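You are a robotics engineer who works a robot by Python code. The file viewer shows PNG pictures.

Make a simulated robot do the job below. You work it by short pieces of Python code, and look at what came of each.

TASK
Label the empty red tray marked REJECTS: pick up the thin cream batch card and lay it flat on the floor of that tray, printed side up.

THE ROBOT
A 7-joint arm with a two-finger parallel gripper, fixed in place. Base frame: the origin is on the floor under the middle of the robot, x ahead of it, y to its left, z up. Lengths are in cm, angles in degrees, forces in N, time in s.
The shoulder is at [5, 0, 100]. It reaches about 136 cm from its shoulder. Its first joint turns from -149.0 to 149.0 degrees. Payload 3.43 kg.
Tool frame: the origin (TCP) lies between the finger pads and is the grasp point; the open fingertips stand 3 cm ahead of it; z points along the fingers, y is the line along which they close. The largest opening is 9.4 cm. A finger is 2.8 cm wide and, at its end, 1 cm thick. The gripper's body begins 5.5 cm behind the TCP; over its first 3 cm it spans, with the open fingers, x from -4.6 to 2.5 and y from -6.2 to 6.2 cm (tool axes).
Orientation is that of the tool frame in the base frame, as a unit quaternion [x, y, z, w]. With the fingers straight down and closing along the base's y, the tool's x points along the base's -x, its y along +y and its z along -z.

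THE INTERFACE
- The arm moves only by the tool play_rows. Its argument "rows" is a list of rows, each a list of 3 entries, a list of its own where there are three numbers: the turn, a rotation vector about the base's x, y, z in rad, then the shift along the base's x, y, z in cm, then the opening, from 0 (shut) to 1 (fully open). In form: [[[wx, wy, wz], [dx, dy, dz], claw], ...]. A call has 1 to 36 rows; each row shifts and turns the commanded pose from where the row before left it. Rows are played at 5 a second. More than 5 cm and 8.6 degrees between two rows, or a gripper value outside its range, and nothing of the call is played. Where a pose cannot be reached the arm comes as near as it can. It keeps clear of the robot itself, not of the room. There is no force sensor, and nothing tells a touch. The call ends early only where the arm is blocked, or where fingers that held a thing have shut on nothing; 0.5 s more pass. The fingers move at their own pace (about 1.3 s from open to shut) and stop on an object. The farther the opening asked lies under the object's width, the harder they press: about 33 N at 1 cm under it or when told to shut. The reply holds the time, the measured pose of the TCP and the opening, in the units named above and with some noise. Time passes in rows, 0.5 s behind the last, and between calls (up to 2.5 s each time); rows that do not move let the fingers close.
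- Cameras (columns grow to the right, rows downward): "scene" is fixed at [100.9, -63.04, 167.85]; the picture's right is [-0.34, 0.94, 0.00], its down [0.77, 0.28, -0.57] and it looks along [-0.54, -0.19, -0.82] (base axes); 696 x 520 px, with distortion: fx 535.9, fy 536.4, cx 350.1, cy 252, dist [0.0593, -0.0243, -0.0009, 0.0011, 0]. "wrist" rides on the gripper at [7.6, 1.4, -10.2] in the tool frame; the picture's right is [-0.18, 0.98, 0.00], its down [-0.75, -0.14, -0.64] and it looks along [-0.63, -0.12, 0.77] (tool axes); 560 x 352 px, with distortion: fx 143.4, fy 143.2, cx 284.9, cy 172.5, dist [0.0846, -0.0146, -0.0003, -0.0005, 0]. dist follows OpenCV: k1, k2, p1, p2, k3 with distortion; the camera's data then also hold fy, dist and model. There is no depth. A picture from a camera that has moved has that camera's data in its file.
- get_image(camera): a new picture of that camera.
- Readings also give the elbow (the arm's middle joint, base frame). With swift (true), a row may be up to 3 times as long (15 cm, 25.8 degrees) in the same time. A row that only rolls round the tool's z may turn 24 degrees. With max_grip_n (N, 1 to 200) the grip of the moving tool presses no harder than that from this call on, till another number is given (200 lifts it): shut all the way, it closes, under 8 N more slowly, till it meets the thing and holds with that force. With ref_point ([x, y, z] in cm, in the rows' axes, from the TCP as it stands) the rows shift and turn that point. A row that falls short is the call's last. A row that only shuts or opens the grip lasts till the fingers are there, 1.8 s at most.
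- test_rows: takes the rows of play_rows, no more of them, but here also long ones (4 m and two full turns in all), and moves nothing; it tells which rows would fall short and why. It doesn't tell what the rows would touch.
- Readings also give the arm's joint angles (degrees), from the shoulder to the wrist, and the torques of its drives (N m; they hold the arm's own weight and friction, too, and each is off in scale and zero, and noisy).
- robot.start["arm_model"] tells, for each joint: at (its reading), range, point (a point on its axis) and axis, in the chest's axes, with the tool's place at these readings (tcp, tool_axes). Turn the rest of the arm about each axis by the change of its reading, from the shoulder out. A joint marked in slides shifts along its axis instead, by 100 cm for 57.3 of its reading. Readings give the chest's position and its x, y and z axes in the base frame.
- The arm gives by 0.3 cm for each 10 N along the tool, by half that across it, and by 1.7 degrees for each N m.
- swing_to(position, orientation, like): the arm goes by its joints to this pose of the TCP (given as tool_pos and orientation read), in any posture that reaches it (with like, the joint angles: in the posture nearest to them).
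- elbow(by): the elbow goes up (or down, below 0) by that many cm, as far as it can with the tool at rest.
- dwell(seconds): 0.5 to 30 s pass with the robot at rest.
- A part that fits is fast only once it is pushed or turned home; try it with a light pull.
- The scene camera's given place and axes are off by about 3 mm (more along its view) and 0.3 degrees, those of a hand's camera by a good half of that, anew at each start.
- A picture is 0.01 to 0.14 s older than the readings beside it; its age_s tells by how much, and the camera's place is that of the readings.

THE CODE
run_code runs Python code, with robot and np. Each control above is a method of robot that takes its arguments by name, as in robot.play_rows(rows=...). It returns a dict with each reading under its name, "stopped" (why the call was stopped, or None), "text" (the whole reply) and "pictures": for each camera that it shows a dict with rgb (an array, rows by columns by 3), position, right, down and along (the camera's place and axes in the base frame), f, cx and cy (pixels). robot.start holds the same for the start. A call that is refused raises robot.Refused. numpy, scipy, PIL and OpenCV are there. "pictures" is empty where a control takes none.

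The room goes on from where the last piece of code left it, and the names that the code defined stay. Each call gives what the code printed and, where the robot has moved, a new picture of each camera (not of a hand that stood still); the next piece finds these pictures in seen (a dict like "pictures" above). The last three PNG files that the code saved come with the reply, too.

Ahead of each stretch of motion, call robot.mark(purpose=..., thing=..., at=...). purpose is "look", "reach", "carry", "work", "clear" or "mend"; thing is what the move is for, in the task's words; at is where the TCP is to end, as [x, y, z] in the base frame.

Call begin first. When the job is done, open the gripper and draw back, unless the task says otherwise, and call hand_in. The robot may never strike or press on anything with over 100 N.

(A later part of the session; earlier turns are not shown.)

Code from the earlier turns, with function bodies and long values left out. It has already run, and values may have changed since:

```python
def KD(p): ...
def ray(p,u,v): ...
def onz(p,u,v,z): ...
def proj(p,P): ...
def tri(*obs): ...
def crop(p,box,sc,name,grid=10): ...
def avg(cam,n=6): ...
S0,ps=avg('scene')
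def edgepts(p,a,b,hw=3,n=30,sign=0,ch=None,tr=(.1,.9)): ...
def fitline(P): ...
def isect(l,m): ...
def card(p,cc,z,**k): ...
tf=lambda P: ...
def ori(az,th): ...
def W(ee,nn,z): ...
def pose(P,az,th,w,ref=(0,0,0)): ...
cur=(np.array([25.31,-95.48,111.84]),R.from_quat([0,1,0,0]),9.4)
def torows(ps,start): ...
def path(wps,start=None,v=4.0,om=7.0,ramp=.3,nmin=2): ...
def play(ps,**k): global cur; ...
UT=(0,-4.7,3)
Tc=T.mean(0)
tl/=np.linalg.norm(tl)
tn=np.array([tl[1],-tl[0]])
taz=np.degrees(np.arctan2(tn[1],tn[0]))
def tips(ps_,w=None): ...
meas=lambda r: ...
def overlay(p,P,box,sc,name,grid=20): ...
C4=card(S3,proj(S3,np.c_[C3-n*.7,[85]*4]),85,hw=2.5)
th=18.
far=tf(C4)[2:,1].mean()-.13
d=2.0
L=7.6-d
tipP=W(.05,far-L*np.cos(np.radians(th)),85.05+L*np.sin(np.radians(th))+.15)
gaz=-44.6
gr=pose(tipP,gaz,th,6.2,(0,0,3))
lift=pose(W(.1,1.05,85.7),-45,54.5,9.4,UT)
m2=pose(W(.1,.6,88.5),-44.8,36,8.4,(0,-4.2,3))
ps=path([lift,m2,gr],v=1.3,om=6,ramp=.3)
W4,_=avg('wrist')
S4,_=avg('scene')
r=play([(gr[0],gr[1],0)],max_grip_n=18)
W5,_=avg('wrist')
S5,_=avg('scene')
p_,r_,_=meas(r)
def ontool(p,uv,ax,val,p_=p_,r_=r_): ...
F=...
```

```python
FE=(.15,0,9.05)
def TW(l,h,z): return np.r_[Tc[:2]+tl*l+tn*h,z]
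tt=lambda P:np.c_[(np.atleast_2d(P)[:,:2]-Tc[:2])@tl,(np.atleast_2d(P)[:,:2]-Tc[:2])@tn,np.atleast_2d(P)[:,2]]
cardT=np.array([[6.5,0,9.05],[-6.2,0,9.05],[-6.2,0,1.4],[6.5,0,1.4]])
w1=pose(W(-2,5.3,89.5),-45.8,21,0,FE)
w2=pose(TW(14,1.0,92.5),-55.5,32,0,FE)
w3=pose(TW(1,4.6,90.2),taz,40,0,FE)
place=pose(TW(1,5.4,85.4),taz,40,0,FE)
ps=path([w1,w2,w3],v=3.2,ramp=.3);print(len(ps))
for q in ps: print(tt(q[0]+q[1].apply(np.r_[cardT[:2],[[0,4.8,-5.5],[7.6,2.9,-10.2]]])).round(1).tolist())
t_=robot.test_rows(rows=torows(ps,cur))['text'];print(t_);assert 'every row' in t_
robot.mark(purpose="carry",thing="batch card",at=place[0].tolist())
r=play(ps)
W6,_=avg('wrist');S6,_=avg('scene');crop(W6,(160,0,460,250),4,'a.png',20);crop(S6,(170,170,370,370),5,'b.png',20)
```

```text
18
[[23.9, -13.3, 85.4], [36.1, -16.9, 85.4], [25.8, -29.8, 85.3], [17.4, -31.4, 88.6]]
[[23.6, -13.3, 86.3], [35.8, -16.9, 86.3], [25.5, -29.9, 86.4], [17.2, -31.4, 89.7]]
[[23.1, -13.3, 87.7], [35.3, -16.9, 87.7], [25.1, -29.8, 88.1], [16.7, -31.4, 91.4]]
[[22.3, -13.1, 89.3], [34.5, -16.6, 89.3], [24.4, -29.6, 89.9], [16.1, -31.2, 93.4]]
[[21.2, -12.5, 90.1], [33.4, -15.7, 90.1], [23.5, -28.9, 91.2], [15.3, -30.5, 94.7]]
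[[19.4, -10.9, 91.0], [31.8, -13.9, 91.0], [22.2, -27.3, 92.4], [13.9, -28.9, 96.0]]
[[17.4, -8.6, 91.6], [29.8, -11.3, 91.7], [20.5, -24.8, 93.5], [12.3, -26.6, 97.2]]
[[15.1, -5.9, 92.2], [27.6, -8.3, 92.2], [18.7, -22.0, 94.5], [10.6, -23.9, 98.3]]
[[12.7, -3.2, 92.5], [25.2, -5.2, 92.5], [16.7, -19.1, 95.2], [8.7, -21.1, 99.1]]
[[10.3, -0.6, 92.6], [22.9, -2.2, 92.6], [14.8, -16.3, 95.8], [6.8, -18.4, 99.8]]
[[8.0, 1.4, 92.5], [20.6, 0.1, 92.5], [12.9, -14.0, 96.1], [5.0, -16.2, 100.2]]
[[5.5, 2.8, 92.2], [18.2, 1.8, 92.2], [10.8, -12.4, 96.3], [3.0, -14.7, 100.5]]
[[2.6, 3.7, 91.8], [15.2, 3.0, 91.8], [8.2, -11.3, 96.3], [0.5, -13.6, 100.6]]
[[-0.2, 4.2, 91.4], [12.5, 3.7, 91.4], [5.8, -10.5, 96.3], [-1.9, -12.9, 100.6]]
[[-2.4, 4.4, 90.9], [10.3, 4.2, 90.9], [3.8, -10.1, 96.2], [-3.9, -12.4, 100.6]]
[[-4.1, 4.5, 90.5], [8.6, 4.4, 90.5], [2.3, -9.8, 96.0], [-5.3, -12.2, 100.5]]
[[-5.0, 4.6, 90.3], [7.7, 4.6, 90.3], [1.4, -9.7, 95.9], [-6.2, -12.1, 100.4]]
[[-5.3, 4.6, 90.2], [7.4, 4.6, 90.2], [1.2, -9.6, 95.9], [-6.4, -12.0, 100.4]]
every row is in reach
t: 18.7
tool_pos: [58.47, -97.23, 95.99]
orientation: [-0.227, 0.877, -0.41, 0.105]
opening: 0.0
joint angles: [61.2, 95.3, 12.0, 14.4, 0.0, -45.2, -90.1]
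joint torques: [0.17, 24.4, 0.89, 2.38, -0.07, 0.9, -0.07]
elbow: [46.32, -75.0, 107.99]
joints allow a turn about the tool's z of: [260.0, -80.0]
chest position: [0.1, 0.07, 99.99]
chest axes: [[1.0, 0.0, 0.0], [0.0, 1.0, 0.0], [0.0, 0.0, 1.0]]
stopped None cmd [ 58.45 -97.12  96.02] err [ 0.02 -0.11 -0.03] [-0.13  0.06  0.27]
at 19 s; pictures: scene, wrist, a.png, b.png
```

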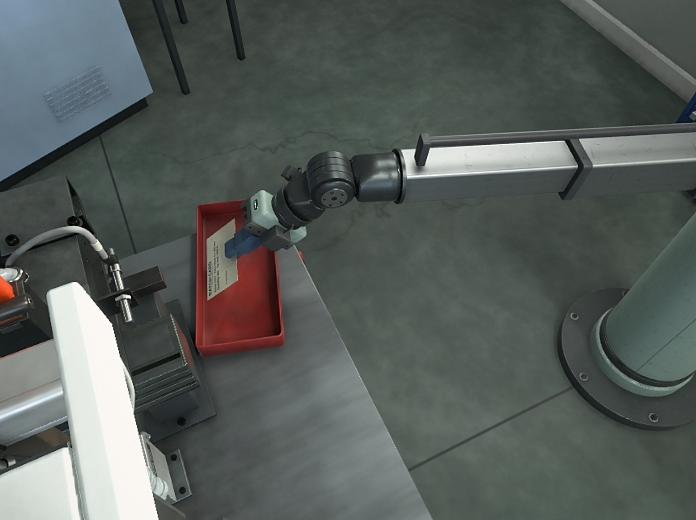

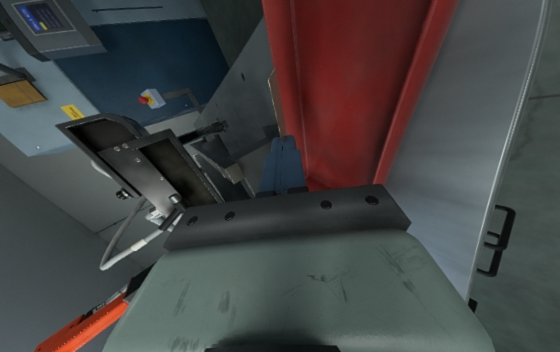

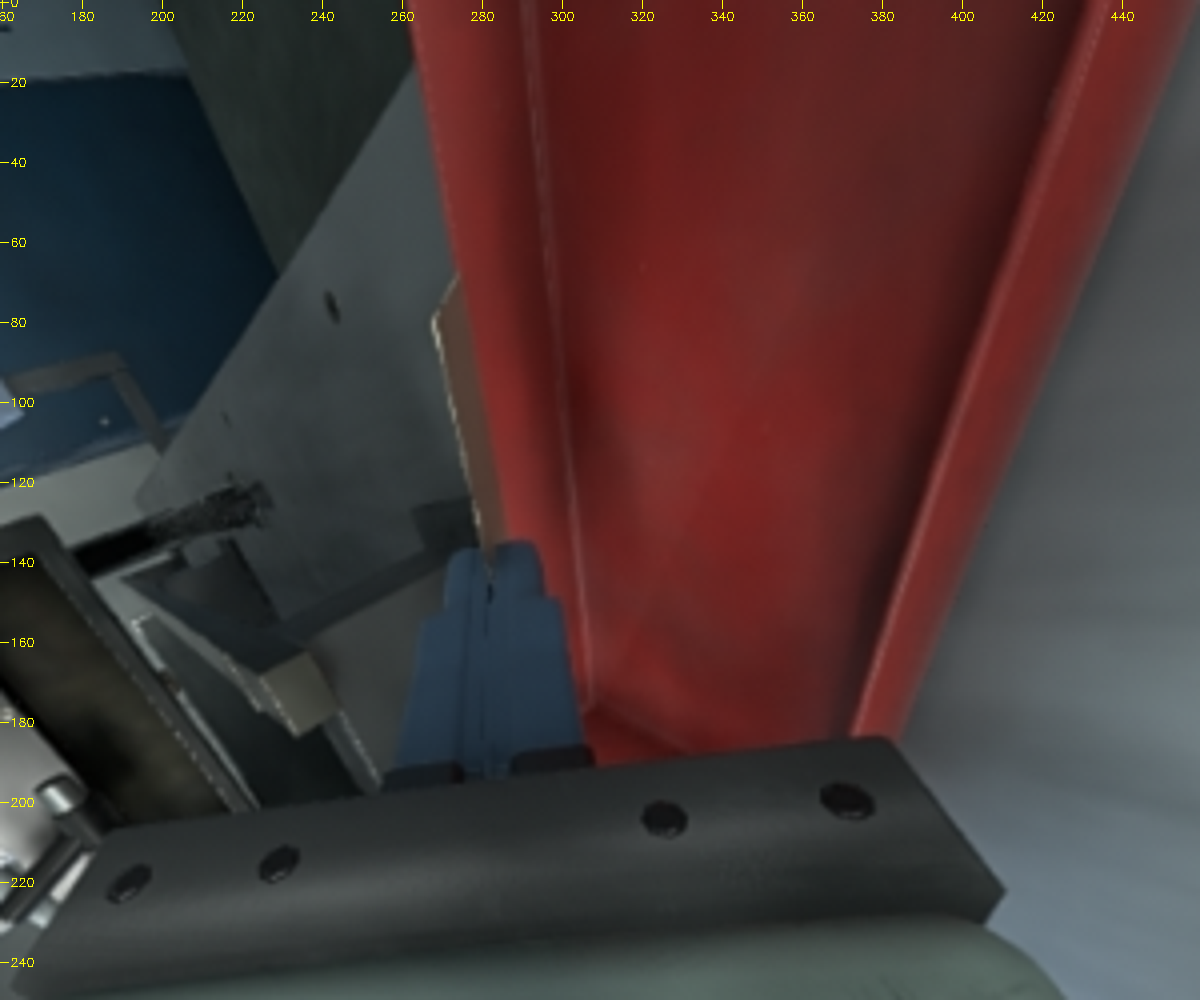

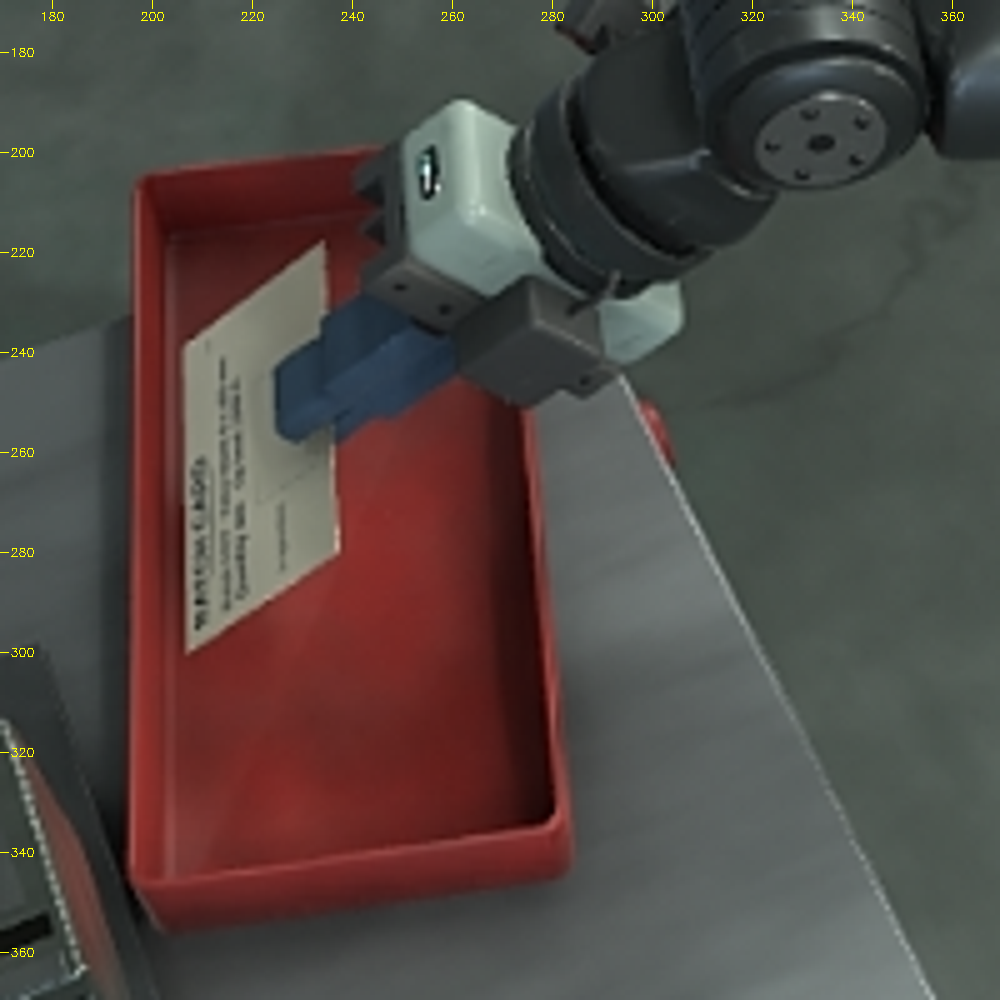

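```python
def hz(p,uv):
    o,d=ray(p,*uv);a=tt(o)[0];b=tt(o+d)[0]-a;return (a[1:],b[1:])
def ridge(p,v,u0,u1):
    g=p['fl'][v-2:v+3,:,1].mean(0);hp=g-np.convolve(g,np.ones(5)/5,'same');i=u0+hp[u0:u1].argmax();a,b,c=hp[i-1:i+2];return (i+.5*(a-c)/(a-2*b+c),v)
for nm,wu,su in [('floor far',ridge(W6,120,299,307),ridge(S0,280,201,207)),('near rim',ridge(W6,100,394,404),ridge(S0,280,273,279)),('far rim',(269,40),(195.6,240))]:
    print(nm,wu,su,isect(hz(W6,wu),hz(S0,su)))
print('near foot',tt(onz(W6,417.5,100,85)),'inner rim',tt(onz(W6,397,100,88.9)))
print('edge',tf(onz(W6,498,170,85)))
p_,r_,_=meas(r)
for uv in [(234.5,217.3),(237.6,280),(206.6,300.7),(206.3,239)]: print(ontool(S6,uv,1,0,p_,r_))
print(W6['fl'][100,392:406].round().tolist())
```

```text
floor far (np.float64(302.2562874251497), 120) (np.float64(203.55390995260663), 280) [ 6.34 85.56]
near rim (np.float64(400.6340350877193), 100) (np.float64(277.1018300160362), 280) [-6.85 88.1 ]
far rim (269, 40) (195.6, 240) [ 7.06 88.66]
near foot [[-0.87 -7.06 85.  ]] inner rim [[-2.12 -6.89 88.9 ]]
edge [-25.97  -0.01]
[6.54 0.   1.53]
[-6.31  0.    1.53]
[-6.33  0.    9.26]
[6.4  0.   9.16]
[[62.0, 22.0, 21.0], [60.0, 21.0, 20.0], [56.0, 19.0, 18.0], [54.0, 18.0, 17.0], [53.0, 16.0, 15.0], [59.0, 18.0, 17.0], [76.0, 30.0, 28.0], [96.0, 42.0, 40.0], [114.0, 54.0, 52.0], [124.0, 60.0, 57.0], [116.0, 49.0, 46.0], [109.0, 40.0, 37.0], [109.0, 40.0, 38.0], [109.0, 40.0, 38.0]]
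at 19 s; pictures: none, as the robot has not moved
```

```python
place=pose(TW(1,5.3,85.42),taz,40,0,FE)
ps=path([place],v=1.4,ramp=.4);print(len(ps))
robot.mark(purpose="carry",thing="batch card",at=place[0].tolist())
r=play(ps)
W7,_=avg('wrist');S7,_=avg('scene');crop(W7,(160,0,460,250),4,'a.png',20);crop(S7,(170,170,370,370),5,'b.png',20)
def LT(h,z,th,w): return pose(TW(1,h,z),taz,th,w,(.15,w/2,3))
A_=(place[0],place[1],2.0)
B_=LT(-.85,87.2,48,2.0);C_=LT(-1.7,86.5,54,2.0);D_=LT(-2.65,86.55,58,2.0)
for q in [A_]+path([B_,C_,D_],start=A_,v=.9,om=4,ramp=.25):
    wl=q[1].inv().apply(TW(1,-6.7,88.6)-q[0]);print(tt(q[0]+q[1].apply([[0,1,3],[0,2.2,3]]))[:,1:].round(2).tolist(),'wall clr',(wl[1]-1-1.7).round(2),wl[2].round(2))
```

```text
6
t: 20.2
tool_pos: [58.67, -97.76, 91.37]
orientation: [-0.227, 0.877, -0.41, 0.105]
opening: 0.0
joint angles: [61.2, 92.5, 12.1, 14.4, -0.1, -42.3, -90.1]
joint torques: [0.05, 24.22, 0.26, 1.75, -0.12, 0.75, -0.16]
elbow: [46.61, -75.44, 103.68]
joints allow a turn about the tool's z of: [260.0, -80.0]
chest position: [0.1, 0.07, 99.99]
chest axes: [[1.0, 0.0, 0.0], [0.0, 1.0, 0.0], [0.0, 0.0, 1.0]]
stopped None cmd [ 58.78 -97.73  91.24] err [-0.11 -0.03  0.13] [-0.13  0.06  0.27]
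[[0.02, 88.54], [-0.75, 87.62]] wall clr 2.58 -2.19
[[-0.07, 88.35], [-0.86, 87.45]] wall clr 2.46 -2.17
[[-0.37, 87.83], [-1.2, 86.97]] wall clr 2.14 -2.1
[[-0.76, 87.3], [-1.65, 86.48]] wall clr 1.78 -1.98
[[-1.2, 86.8], [-2.13, 86.04]] wall clr 1.42 -1.88
[[-1.73, 86.5], [-2.7, 85.79]] wall clr 1.1 -1.62
[[-2.39, 86.5], [-3.39, 85.85]] wall clr 0.78 -1.11
[[-2.65, 86.55], [-3.67, 85.91]] wall clr 0.65 -0.88
at 20 s; pictures: scene, wrist, a.png, b.png
```

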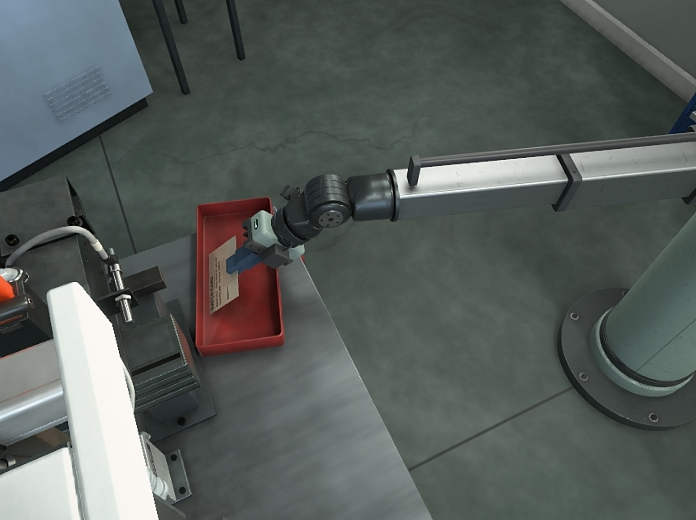

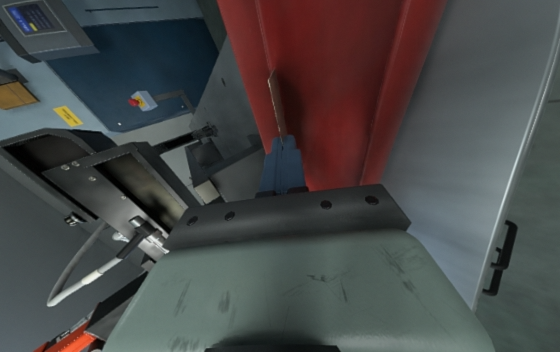

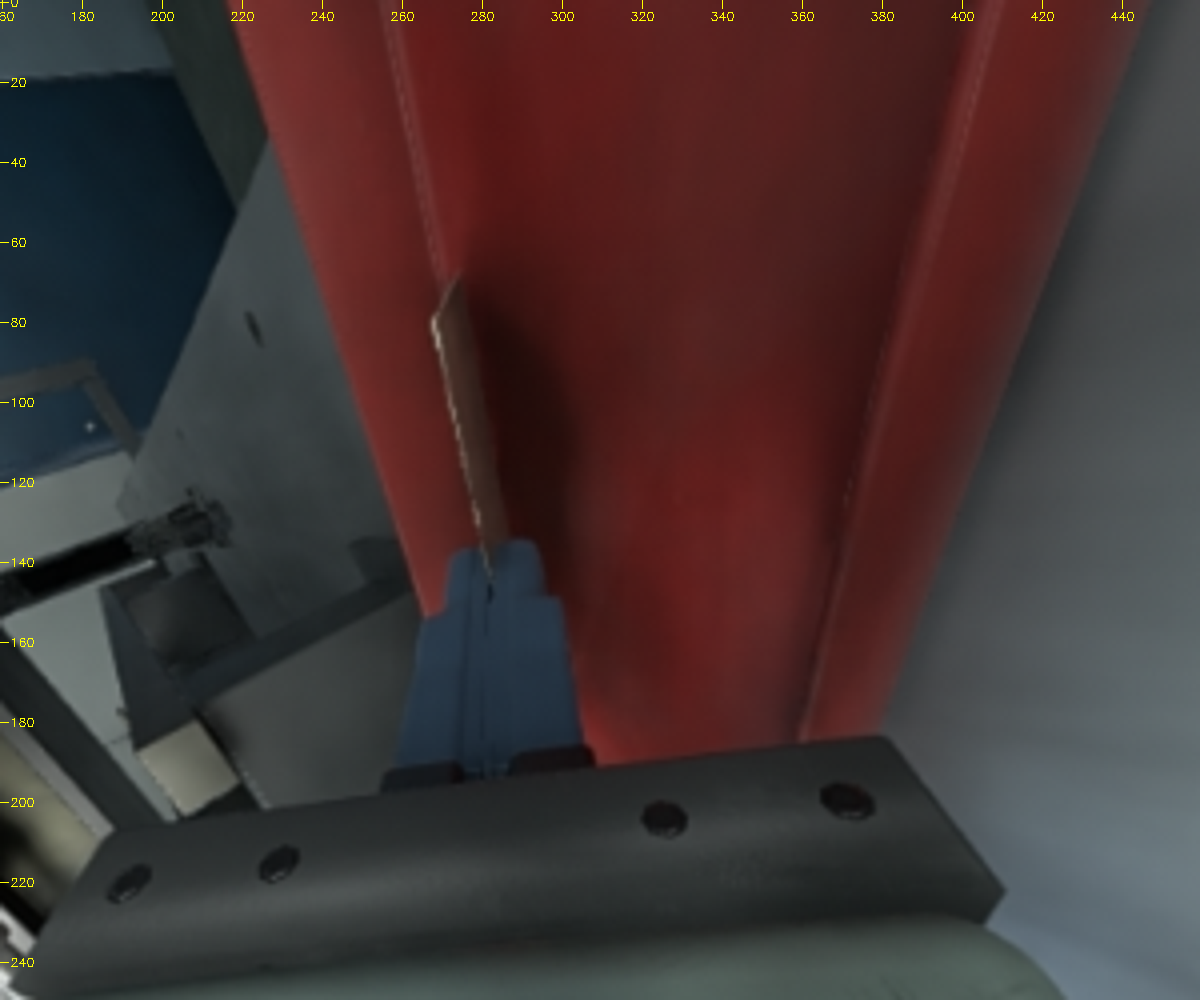

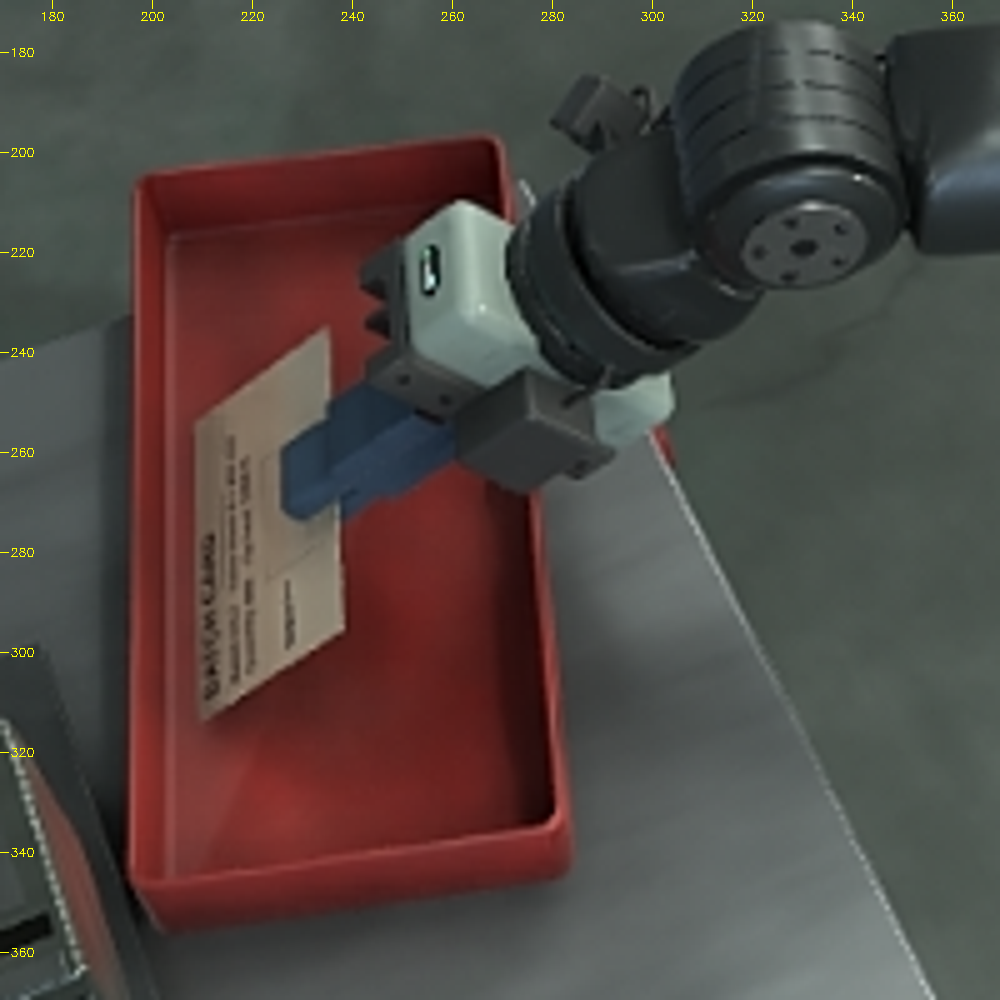

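```python
ps=[A_]+path([B_,C_,D_],start=A_,v=.8,om=3.5,ramp=.25);print(len(ps))
robot.mark(purpose="carry",thing="batch card",at=D_[0].tolist())
r=play(ps)
W8,_=avg('wrist');S8,_=avg('scene');crop(W8,(160,0,460,250),4,'a.png',20);crop(S8,(170,170,370,370),5,'b.png',20)
```

```text
8
t: 22.6
tool_pos: [57.86, -96.2, 89.81]
orientation: [-0.239, 0.931, -0.268, 0.07]
opening: 1.99
joint angles: [61.2, 93.8, 13.0, 15.3, 0.3, -61.7, -90.1]
joint torques: [1.3, 25.49, 0.34, 1.11, -0.07, 0.48, -0.09]
elbow: [47.98, -77.98, 106.12]
joints allow a turn about the tool's z of: [260.0, -80.0]
chest position: [0.1, 0.07, 99.99]
chest axes: [[1.0, 0.0, 0.0], [0.0, 1.0, 0.0], [0.0, 0.0, 1.0]]
stopped None cmd [ 57.94 -96.19  89.62] err [-0.08 -0.01  0.19] [-0.07 -0.18  0.13]
at 23 s; pictures: scene, wrist, a.png, b.png
```

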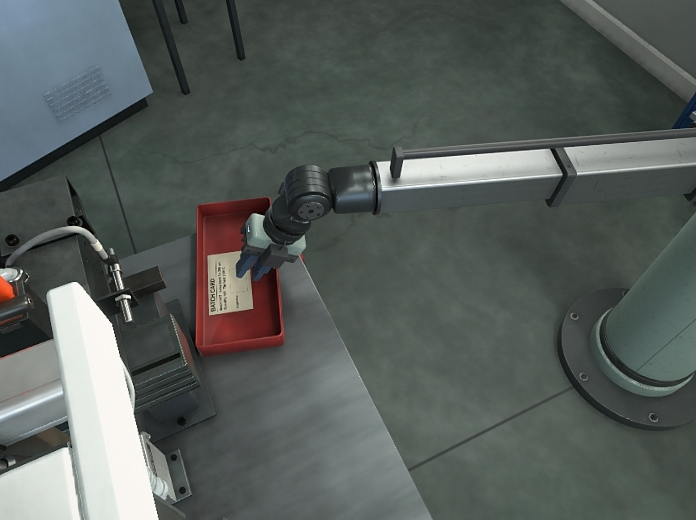

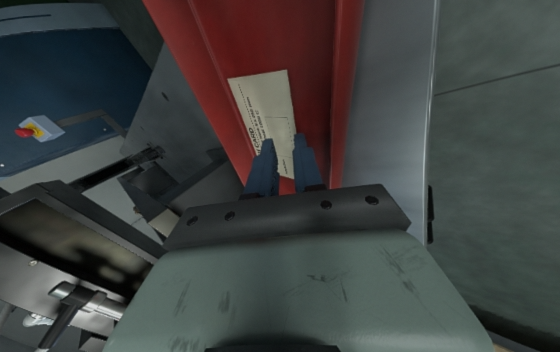

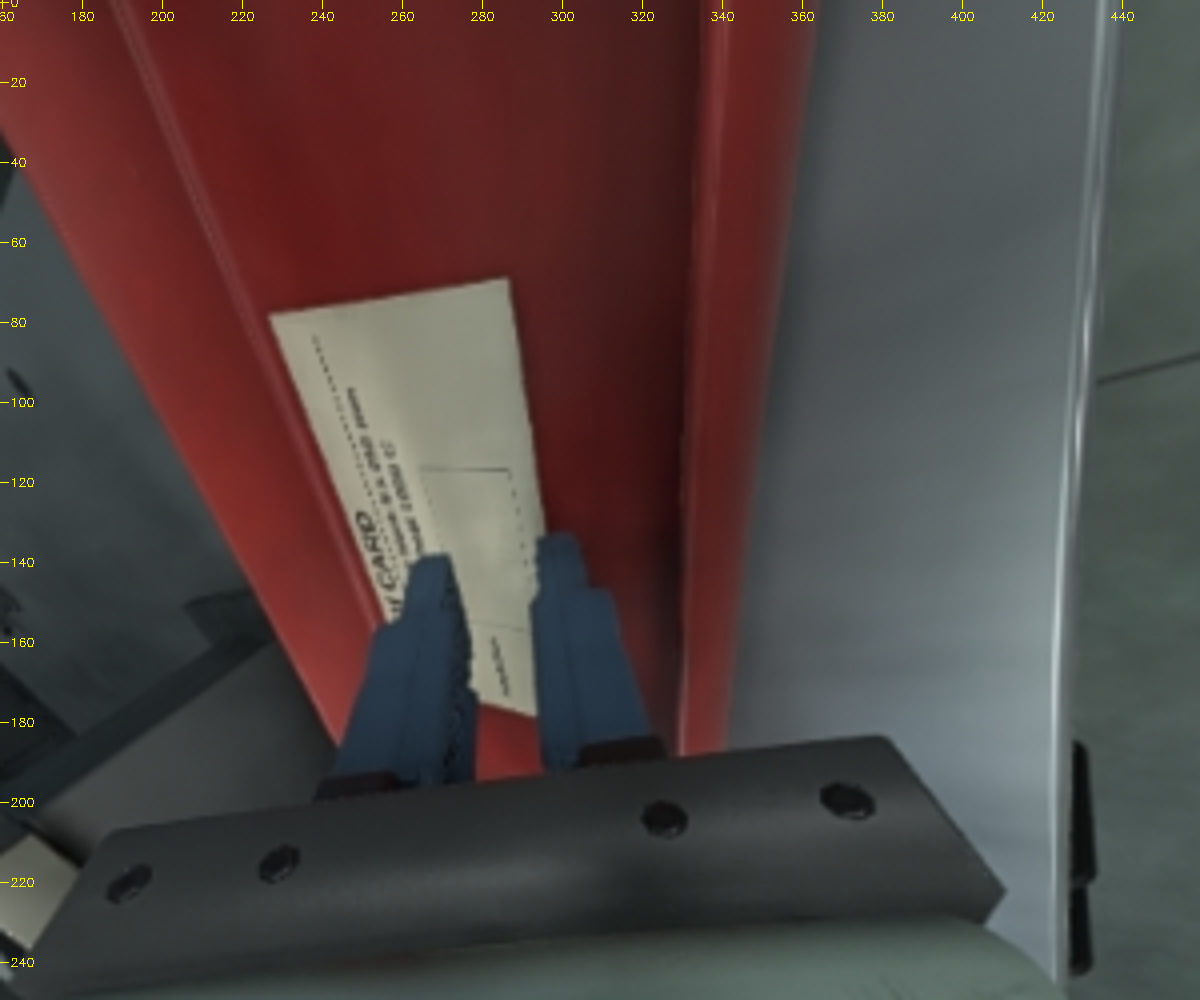

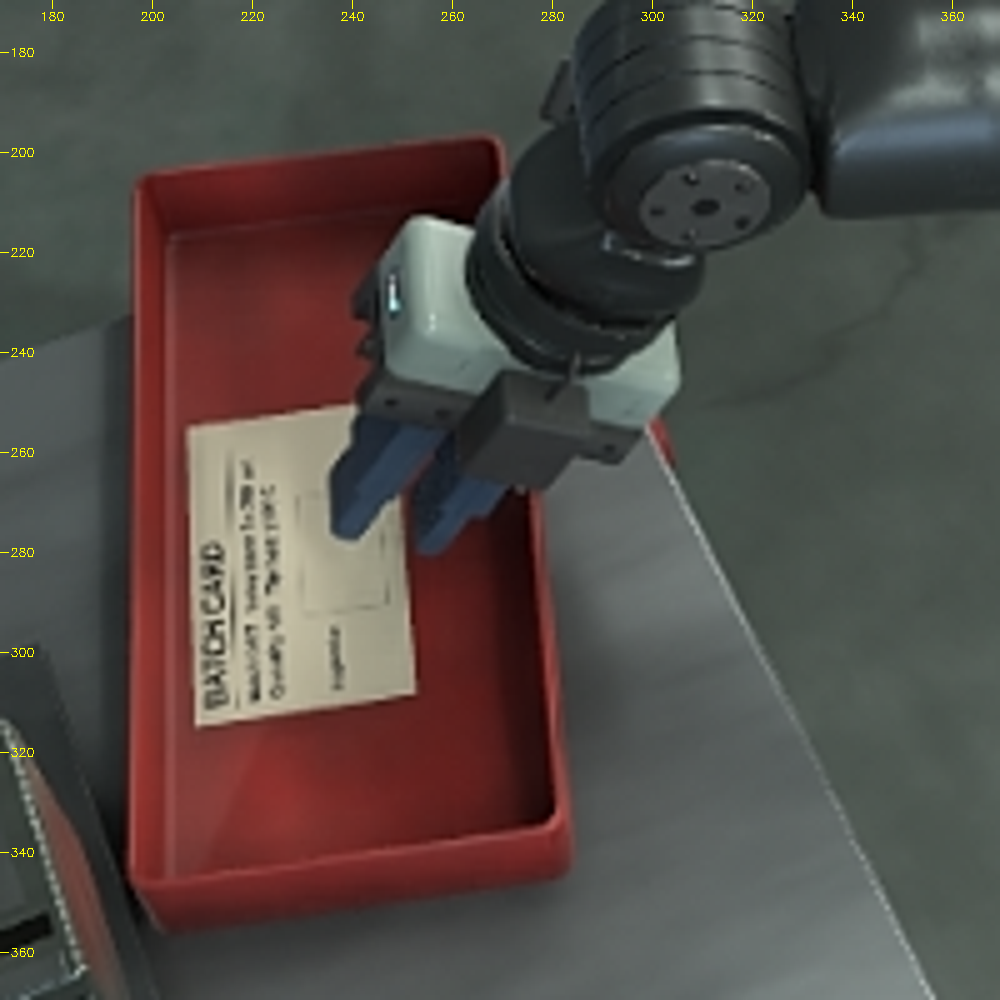

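```python
u1=(cur[0]+np.r_[-tn*1.0,6],cur[1],2.0);u2=(cur[0]+np.r_[-tn*9,18],cur[1],9.4)
ps=path([u1,u2],v=3.5,ramp=.35);print(len(ps))
robot.mark(purpose="clear",thing="batch card",at=u2[0].tolist())
r=play(ps)
W9,_=avg('wrist');S9,_=avg('scene');crop(S9,(170,170,370,370),5,'b.png',20);crop(W9,(160,30,380,210),5,'a.png',20)
C9=card(S9,[(248,249.5),(252.7,308.3),(208.7,315),(207,254.8)],85.3,hw=2);print(tt(np.c_[C9,[85.3]*4]),[np.linalg.norm(C9[i]-C9[i-1]).round(2) for i in range(4)])
uv=proj(S9,np.c_[C9,[85.3]*4])
for a,b in [(uv[0],(286.6,68.7)),(uv[3],(226.8,78))]: print(tri((S9,*a),(W8,*b)))
print('tray shift',ridge(S0,310,275,282),ridge(S9,310,275,282))
```

```text
10
t: 24.8
tool_pos: [53.72, -88.3, 107.79]
orientation: [-0.239, 0.93, -0.269, 0.071]
opening: 9.42
joint angles: [61.2, 105.3, 11.3, 13.5, 0.1, -73.0, -89.9]
joint torques: [0.09, 22.26, 8.73, 9.29, -0.06, 0.51, -0.16]
elbow: [43.89, -70.38, 122.13]
joints allow a turn about the tool's z of: [260.0, -80.0]
chest position: [0.1, 0.07, 99.99]
chest axes: [[1.0, 0.0, 0.0], [0.0, 1.0, 0.0], [0.0, 0.0, 1.0]]
stopped None cmd [ 53.62 -88.29 107.62] err [ 0.1  -0.01  0.17] [-0.18 -0.33  0.18]
[[-5.4  -1.85 85.3 ]
 [ 7.4  -2.04 85.3 ]
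 [ 7.47  5.55 85.3 ]
 [-5.23  5.76 85.3 ]] [np.float64(7.61), np.float64(12.8), np.float64(7.6), np.float64(12.7)]
(array([  52.98, -100.53,   85.33]), [np.float64(0.12954499857888135), np.float64(0.12954499857889934)])
(array([  56.75, -107.24,   85.24]), [np.float64(0.05991920830703163), np.float64(0.05991920830702611)])
tray shift (np.float64(279.93456695917587), 310) (np.float64(279.9498483217536), 310)
at 25 s; pictures: scene, wrist, b.png, a.png
```

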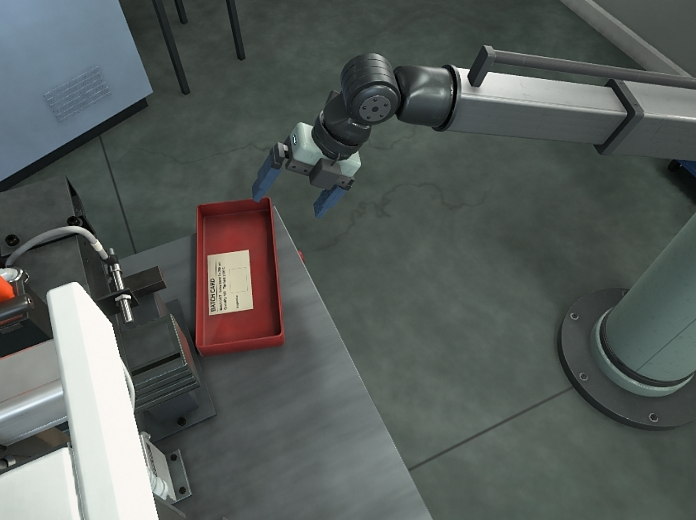

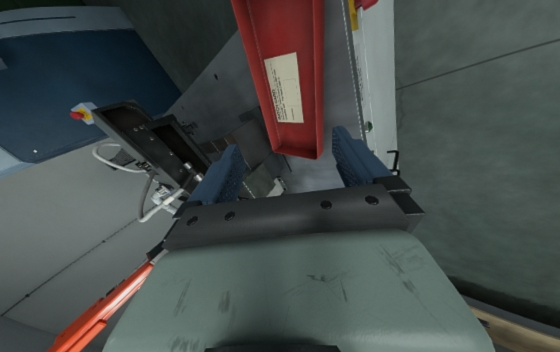

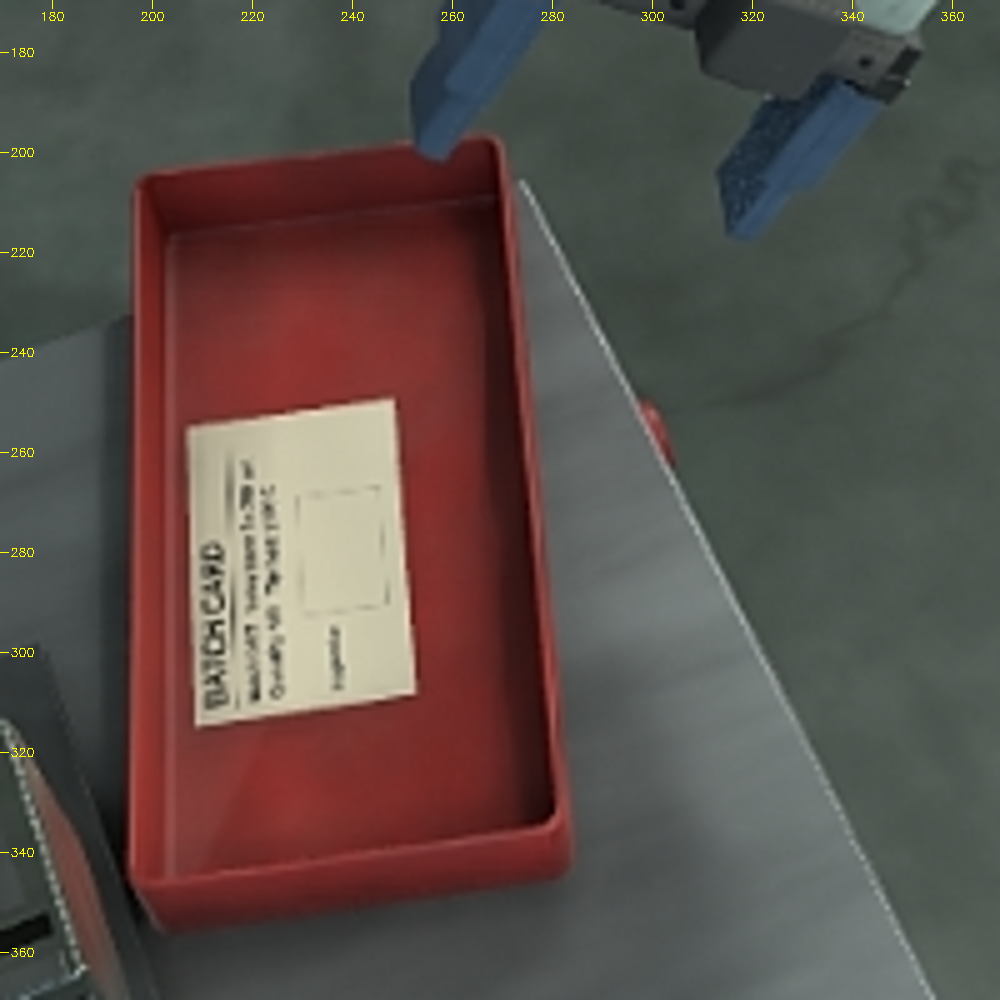

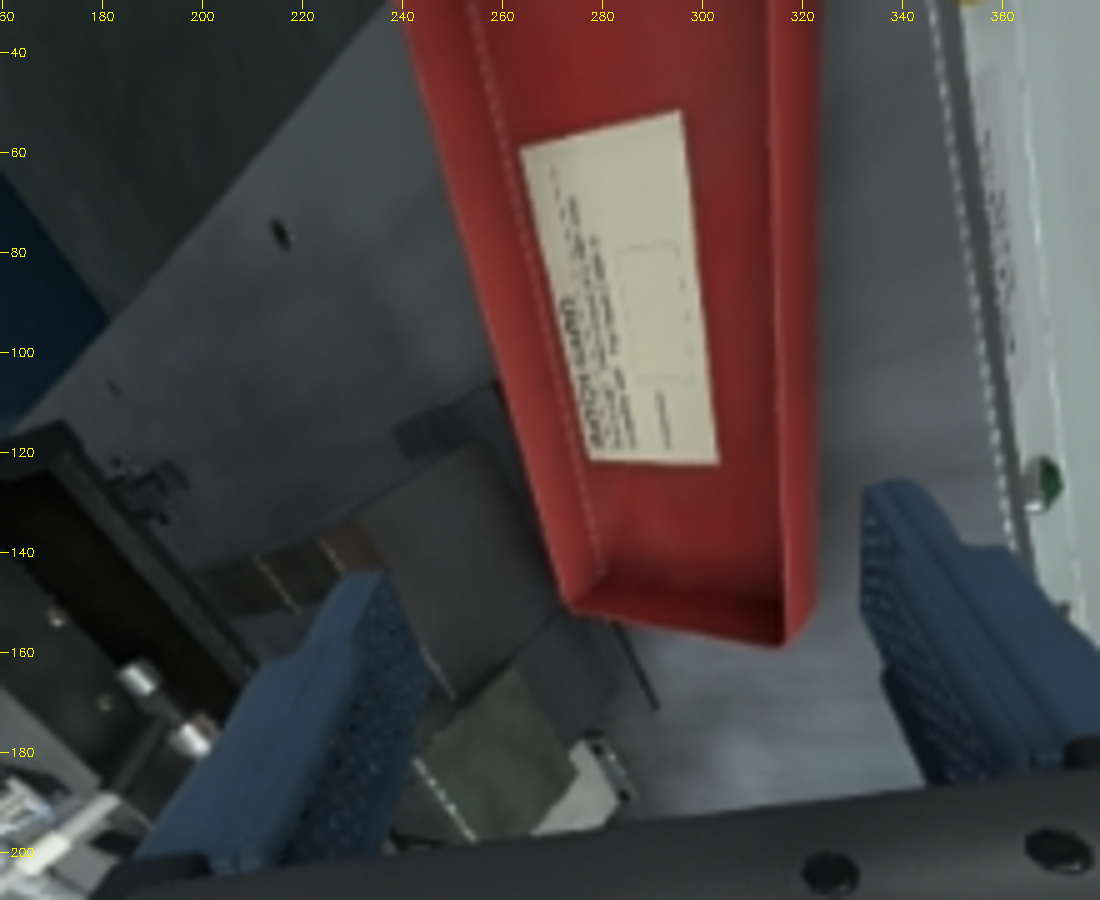

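Request:
hand_in()

```text
Handed in.
```

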